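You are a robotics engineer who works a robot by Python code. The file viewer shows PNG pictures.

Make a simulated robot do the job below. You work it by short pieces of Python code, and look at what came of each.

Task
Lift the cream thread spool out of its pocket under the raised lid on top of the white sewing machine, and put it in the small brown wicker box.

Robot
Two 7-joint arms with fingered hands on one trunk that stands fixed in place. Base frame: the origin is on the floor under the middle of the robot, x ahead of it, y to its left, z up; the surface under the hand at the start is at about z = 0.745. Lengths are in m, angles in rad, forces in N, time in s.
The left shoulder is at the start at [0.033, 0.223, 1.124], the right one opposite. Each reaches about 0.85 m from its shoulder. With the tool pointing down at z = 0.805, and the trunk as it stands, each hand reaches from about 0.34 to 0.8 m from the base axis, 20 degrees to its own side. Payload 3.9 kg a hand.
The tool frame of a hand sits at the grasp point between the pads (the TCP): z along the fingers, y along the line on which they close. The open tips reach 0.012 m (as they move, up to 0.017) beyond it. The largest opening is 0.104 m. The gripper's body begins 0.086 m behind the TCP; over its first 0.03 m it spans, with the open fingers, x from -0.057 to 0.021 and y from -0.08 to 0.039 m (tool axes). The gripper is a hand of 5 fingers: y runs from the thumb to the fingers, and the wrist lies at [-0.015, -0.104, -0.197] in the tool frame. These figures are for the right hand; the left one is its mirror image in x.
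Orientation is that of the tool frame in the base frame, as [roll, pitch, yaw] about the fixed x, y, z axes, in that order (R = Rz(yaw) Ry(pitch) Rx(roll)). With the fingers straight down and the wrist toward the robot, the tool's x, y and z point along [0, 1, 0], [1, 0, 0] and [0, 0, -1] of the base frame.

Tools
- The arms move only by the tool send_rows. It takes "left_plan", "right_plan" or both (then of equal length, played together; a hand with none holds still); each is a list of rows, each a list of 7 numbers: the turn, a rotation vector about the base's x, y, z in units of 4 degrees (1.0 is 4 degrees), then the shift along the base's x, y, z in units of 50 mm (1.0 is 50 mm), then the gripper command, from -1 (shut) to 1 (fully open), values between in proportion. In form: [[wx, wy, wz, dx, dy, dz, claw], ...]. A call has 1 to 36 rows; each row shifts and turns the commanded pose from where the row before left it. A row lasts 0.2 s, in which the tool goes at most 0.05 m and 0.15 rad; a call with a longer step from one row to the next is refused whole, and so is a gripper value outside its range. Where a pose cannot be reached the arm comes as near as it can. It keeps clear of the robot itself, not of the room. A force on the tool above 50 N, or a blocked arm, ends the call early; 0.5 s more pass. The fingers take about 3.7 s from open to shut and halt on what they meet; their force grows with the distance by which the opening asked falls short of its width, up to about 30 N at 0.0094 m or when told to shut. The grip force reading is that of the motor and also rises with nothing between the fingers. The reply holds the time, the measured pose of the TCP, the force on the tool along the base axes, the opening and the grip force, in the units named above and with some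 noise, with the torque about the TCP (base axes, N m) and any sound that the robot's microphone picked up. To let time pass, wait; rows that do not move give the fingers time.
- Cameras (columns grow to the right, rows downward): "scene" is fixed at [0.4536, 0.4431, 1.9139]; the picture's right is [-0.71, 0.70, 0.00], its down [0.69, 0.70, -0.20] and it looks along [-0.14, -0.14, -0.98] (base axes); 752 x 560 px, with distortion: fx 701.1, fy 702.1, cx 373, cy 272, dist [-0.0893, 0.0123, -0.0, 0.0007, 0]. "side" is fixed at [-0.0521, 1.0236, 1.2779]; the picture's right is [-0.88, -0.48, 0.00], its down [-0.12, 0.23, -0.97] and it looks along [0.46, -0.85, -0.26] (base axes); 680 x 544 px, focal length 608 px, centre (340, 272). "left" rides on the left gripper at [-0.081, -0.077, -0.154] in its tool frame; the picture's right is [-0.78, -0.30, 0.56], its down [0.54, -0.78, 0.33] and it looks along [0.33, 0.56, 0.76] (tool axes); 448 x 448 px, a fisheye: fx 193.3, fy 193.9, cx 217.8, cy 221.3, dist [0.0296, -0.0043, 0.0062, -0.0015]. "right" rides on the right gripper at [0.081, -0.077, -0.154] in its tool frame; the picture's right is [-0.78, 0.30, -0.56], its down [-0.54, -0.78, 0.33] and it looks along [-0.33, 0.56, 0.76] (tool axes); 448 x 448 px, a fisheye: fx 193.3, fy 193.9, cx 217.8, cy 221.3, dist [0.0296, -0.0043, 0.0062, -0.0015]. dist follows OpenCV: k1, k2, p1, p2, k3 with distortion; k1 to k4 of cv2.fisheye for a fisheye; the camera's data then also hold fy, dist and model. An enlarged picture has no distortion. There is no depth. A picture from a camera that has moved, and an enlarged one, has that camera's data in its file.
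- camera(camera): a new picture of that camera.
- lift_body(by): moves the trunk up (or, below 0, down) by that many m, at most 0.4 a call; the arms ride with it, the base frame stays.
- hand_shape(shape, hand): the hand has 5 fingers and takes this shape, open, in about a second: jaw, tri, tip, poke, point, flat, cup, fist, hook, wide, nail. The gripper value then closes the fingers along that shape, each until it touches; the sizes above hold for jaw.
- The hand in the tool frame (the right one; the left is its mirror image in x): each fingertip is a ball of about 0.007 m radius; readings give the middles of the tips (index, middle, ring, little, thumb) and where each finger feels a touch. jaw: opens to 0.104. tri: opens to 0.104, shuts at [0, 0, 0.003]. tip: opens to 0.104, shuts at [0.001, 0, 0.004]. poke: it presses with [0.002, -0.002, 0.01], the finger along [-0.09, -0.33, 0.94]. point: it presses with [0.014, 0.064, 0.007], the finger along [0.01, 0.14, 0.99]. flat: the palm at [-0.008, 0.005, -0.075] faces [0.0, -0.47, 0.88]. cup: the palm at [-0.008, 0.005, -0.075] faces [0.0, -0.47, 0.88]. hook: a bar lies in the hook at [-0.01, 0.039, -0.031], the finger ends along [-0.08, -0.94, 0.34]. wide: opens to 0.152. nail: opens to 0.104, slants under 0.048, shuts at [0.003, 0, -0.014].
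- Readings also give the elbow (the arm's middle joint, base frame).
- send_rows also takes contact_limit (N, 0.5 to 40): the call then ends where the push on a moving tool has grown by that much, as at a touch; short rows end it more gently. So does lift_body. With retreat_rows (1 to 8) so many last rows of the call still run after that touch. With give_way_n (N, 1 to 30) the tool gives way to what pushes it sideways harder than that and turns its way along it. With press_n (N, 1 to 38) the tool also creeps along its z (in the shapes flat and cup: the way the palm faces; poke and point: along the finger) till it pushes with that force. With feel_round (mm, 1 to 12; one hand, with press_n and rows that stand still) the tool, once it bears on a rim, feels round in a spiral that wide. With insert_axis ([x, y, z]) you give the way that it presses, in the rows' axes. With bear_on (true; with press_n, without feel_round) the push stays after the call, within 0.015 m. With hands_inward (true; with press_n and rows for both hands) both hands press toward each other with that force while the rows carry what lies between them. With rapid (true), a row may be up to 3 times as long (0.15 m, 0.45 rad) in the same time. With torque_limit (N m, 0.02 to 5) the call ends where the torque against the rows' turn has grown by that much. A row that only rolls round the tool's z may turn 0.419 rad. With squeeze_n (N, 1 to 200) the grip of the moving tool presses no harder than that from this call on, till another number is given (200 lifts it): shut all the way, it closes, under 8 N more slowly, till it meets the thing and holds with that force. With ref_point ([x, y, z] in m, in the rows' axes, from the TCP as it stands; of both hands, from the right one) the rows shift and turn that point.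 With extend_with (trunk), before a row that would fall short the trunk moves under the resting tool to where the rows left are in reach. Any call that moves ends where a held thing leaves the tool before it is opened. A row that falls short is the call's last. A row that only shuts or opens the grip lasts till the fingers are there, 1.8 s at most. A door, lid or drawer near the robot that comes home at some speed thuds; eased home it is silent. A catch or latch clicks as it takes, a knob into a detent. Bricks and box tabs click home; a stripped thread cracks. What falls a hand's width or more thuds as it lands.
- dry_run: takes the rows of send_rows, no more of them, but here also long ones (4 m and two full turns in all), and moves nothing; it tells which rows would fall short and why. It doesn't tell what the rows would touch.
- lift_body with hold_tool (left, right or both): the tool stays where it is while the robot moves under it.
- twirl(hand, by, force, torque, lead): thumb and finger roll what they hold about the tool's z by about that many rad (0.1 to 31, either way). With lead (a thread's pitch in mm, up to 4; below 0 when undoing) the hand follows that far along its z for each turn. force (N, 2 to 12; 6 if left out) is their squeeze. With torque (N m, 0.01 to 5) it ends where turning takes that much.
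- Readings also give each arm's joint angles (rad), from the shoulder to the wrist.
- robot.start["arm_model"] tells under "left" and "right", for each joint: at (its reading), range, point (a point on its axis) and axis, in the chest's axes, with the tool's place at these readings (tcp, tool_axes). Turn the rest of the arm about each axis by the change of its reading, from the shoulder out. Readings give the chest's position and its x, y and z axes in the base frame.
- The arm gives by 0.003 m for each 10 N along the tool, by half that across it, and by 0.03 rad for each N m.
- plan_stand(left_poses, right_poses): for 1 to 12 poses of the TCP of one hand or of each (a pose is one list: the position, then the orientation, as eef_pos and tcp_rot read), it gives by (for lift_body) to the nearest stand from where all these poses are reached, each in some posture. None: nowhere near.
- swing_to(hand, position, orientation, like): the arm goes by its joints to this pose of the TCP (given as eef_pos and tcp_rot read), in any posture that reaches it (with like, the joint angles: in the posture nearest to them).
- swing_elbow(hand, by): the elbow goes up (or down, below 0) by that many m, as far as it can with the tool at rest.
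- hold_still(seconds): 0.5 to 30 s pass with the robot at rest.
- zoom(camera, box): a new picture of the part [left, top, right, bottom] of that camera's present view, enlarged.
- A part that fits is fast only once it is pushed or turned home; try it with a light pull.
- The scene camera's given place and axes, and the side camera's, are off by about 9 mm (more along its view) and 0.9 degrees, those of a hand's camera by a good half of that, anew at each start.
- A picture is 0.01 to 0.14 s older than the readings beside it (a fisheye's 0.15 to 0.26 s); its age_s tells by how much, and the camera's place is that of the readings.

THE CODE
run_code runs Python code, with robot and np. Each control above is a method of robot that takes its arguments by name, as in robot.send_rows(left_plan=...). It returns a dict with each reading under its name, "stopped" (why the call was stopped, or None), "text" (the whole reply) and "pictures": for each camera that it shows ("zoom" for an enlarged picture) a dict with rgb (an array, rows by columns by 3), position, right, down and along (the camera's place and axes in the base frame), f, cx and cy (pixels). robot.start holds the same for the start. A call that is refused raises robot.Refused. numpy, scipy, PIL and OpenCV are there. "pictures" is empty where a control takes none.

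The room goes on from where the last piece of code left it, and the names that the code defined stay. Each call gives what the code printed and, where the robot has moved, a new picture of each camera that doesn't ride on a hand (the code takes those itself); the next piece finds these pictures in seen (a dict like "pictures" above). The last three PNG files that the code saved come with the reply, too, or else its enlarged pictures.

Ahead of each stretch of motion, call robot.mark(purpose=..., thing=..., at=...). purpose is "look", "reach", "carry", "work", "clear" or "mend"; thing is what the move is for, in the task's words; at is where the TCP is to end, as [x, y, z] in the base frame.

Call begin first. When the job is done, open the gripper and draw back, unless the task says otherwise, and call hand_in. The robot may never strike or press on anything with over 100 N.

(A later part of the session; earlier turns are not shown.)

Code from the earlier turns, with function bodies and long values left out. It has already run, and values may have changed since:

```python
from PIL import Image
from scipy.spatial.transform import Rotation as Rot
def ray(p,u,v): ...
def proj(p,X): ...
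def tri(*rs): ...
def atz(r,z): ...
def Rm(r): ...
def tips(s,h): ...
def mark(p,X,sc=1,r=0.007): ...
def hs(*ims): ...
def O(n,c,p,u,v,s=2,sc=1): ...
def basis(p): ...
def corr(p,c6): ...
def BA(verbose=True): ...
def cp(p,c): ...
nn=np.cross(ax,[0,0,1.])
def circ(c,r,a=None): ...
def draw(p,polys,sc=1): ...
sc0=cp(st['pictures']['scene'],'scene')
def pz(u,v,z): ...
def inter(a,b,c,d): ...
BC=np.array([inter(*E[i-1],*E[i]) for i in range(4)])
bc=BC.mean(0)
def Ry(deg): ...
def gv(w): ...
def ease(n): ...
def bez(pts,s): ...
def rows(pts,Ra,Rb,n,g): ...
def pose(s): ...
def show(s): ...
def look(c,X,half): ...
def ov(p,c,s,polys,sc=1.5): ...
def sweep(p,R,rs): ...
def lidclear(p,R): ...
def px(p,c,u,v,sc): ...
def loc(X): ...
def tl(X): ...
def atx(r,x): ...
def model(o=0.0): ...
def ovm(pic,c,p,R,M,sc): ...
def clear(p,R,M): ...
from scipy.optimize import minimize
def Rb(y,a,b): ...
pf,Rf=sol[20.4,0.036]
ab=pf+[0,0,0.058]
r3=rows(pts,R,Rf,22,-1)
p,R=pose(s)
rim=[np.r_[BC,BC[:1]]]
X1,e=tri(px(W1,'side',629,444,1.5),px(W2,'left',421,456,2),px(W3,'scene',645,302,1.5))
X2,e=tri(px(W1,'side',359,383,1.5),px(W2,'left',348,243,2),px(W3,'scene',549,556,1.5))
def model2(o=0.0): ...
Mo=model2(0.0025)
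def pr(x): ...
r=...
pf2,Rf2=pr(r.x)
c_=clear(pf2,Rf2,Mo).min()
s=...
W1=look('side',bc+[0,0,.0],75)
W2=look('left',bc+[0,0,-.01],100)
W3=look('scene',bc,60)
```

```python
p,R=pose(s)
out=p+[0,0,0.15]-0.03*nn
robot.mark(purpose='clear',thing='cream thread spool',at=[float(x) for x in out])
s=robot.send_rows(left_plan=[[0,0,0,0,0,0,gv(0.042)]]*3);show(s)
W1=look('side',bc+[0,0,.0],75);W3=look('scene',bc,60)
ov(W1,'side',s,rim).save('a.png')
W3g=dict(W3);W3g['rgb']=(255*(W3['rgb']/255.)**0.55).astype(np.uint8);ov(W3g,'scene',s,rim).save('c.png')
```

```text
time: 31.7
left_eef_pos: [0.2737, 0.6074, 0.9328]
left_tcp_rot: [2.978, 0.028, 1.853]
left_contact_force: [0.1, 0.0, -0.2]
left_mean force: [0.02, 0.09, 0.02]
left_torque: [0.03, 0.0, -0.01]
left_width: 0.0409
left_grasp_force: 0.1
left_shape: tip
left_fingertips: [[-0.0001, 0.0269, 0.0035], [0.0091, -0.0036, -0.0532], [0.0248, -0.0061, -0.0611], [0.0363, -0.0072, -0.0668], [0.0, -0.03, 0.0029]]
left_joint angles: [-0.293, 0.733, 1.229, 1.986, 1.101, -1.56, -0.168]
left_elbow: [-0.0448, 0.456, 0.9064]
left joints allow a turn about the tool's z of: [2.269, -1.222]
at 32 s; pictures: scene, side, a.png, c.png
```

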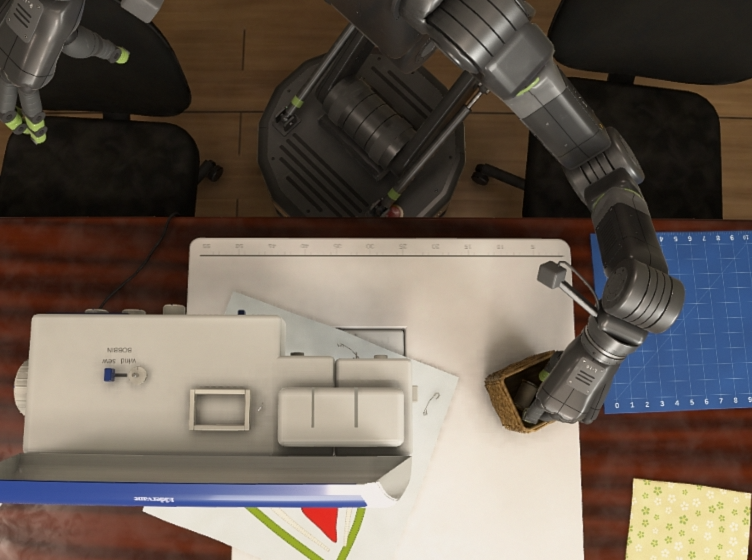

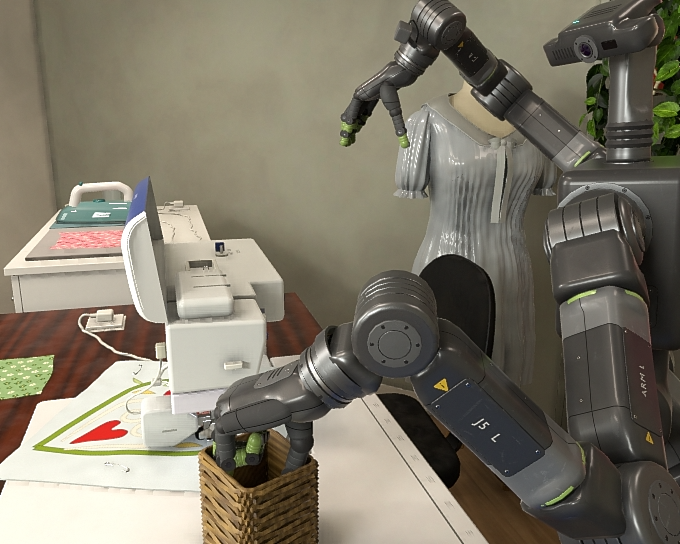

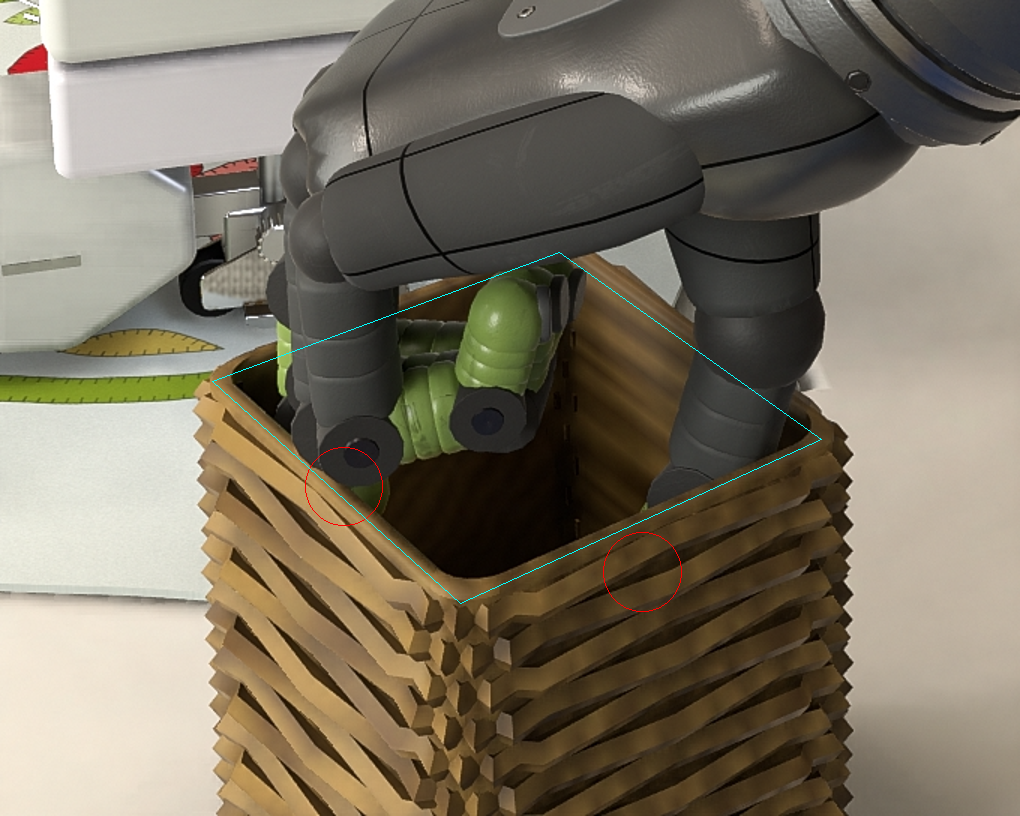

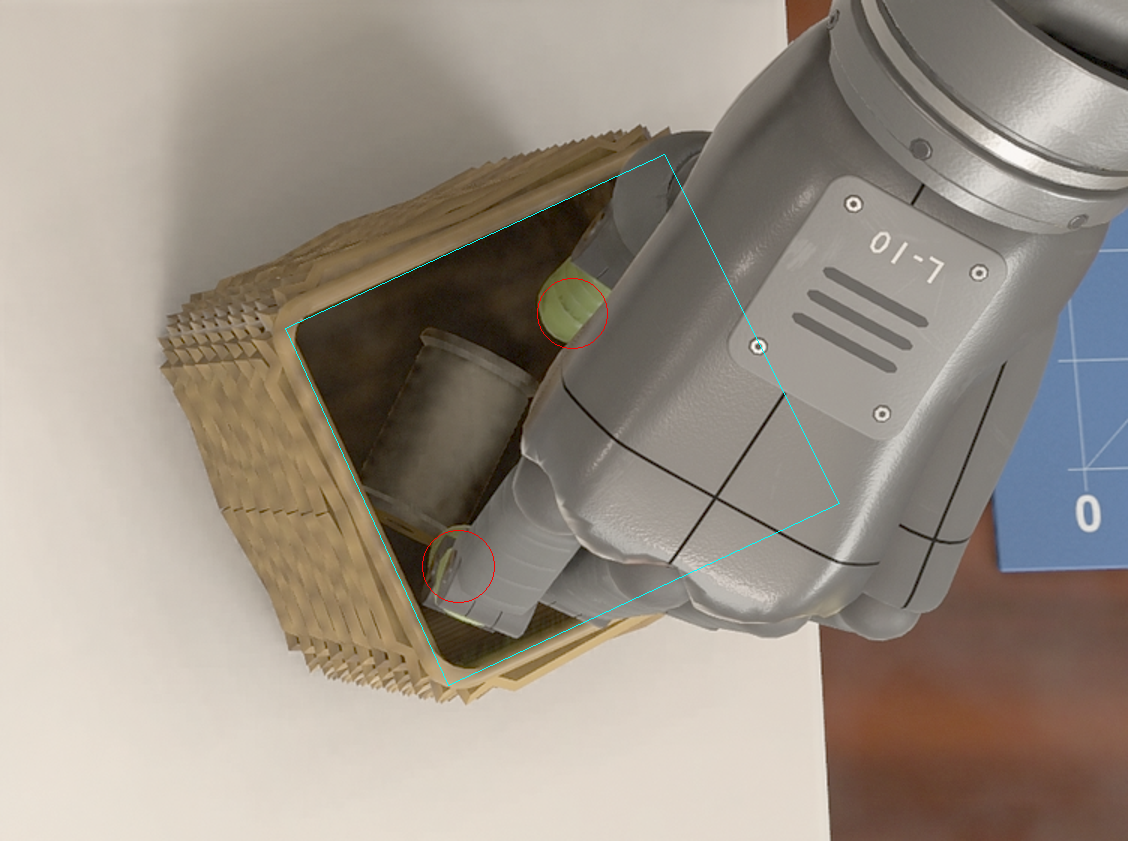

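```python
p,R=pose(s)
yh=R[:,1]*[1,1,0];yh/=np.linalg.norm(yh)
n=16;e=ease(n);zz=0.15*e
P=[p+[0,0,z]+0.0005*yh*min(1,z/0.004)-0.03*nn*(max(0,z-0.06)/0.09)**2 for z in zz]
rr=[[0,0,0,*map(float,(P[i+1]-P[i])/0.05),gv(0.042) if zz[i]<0.07 else 1.0] for i in range(n)]
s=robot.send_rows(left_plan=rr);show(s)
W3=look('scene',bc,60);W3['rgb']=(255*(W3['rgb']/255.)**0.6).astype(np.uint8);draw(cp(W3,'scene'),rim,1.3).save('a.png')
W2=look('left',bc,70);Image.fromarray(W2['rgb']).resize((896,896)).save('b.png')
```

```text
time: 35.3
left_eef_pos: [0.2542, 0.5864, 1.0826]
left_tcp_rot: [2.978, 0.028, 1.853]
left_contact_force: [-0.7, 1.4, 0.2]
left_torque: [-0.01, -0.02, 0.0]
left_width: 0.098
left_grasp_force: 0.0
left_shape: tip
left_fingertips: [[0.0006, 0.0577, 0.0012], [0.0076, -0.004, -0.0475], [0.025, -0.0072, -0.0564], [0.0361, -0.0075, -0.0616], [-0.0003, -0.0585, 0.0006]]
left_joint angles: [-0.403, 1.077, 1.541, 1.986, 1.344, -1.812, 0.087]
left_elbow: [-0.0278, 0.5198, 0.9986]
left joints allow a turn about the tool's z of: [1.396, -1.047]
at 37 s; pictures: scene, side, a.png, b.png
```

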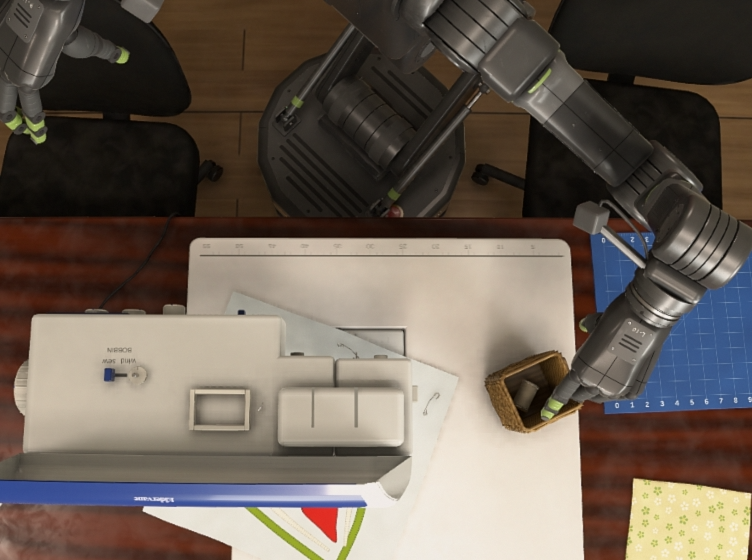

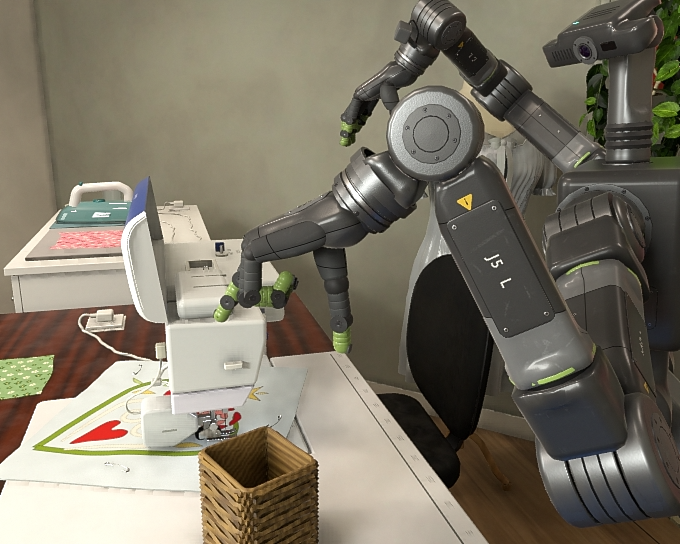

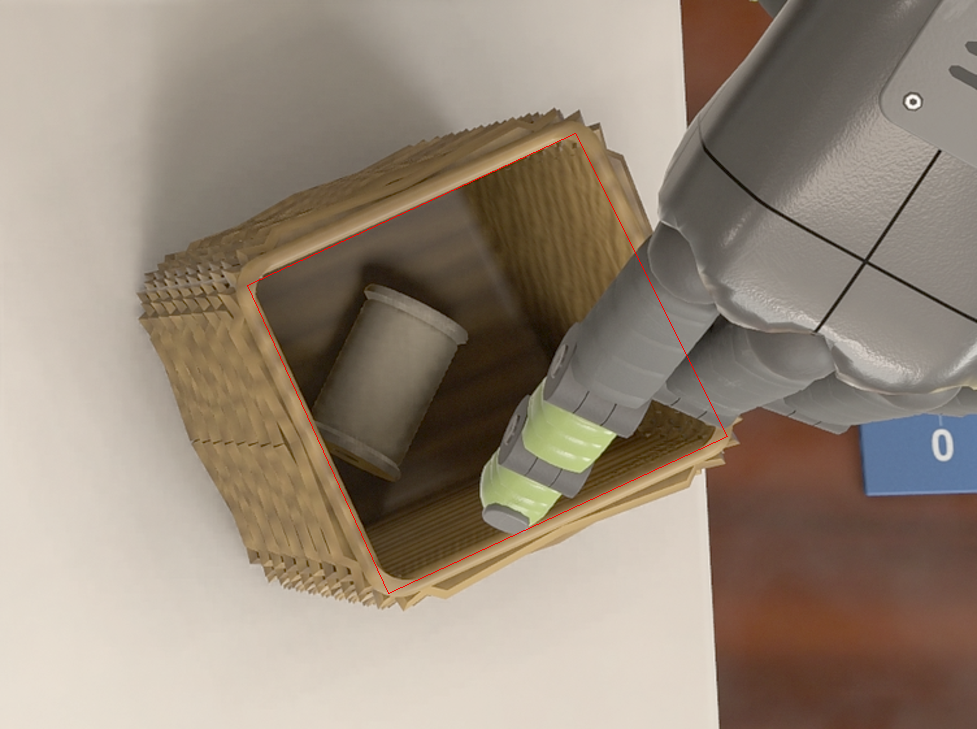

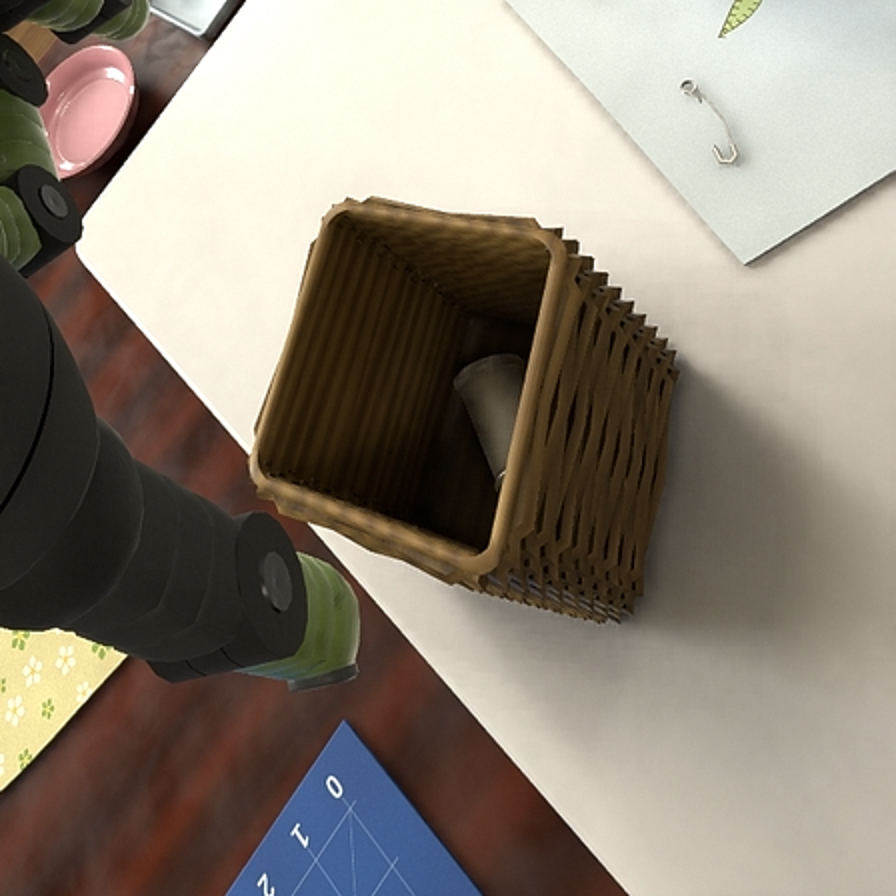

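Request:
hand_in()

```text
Handed in.
```

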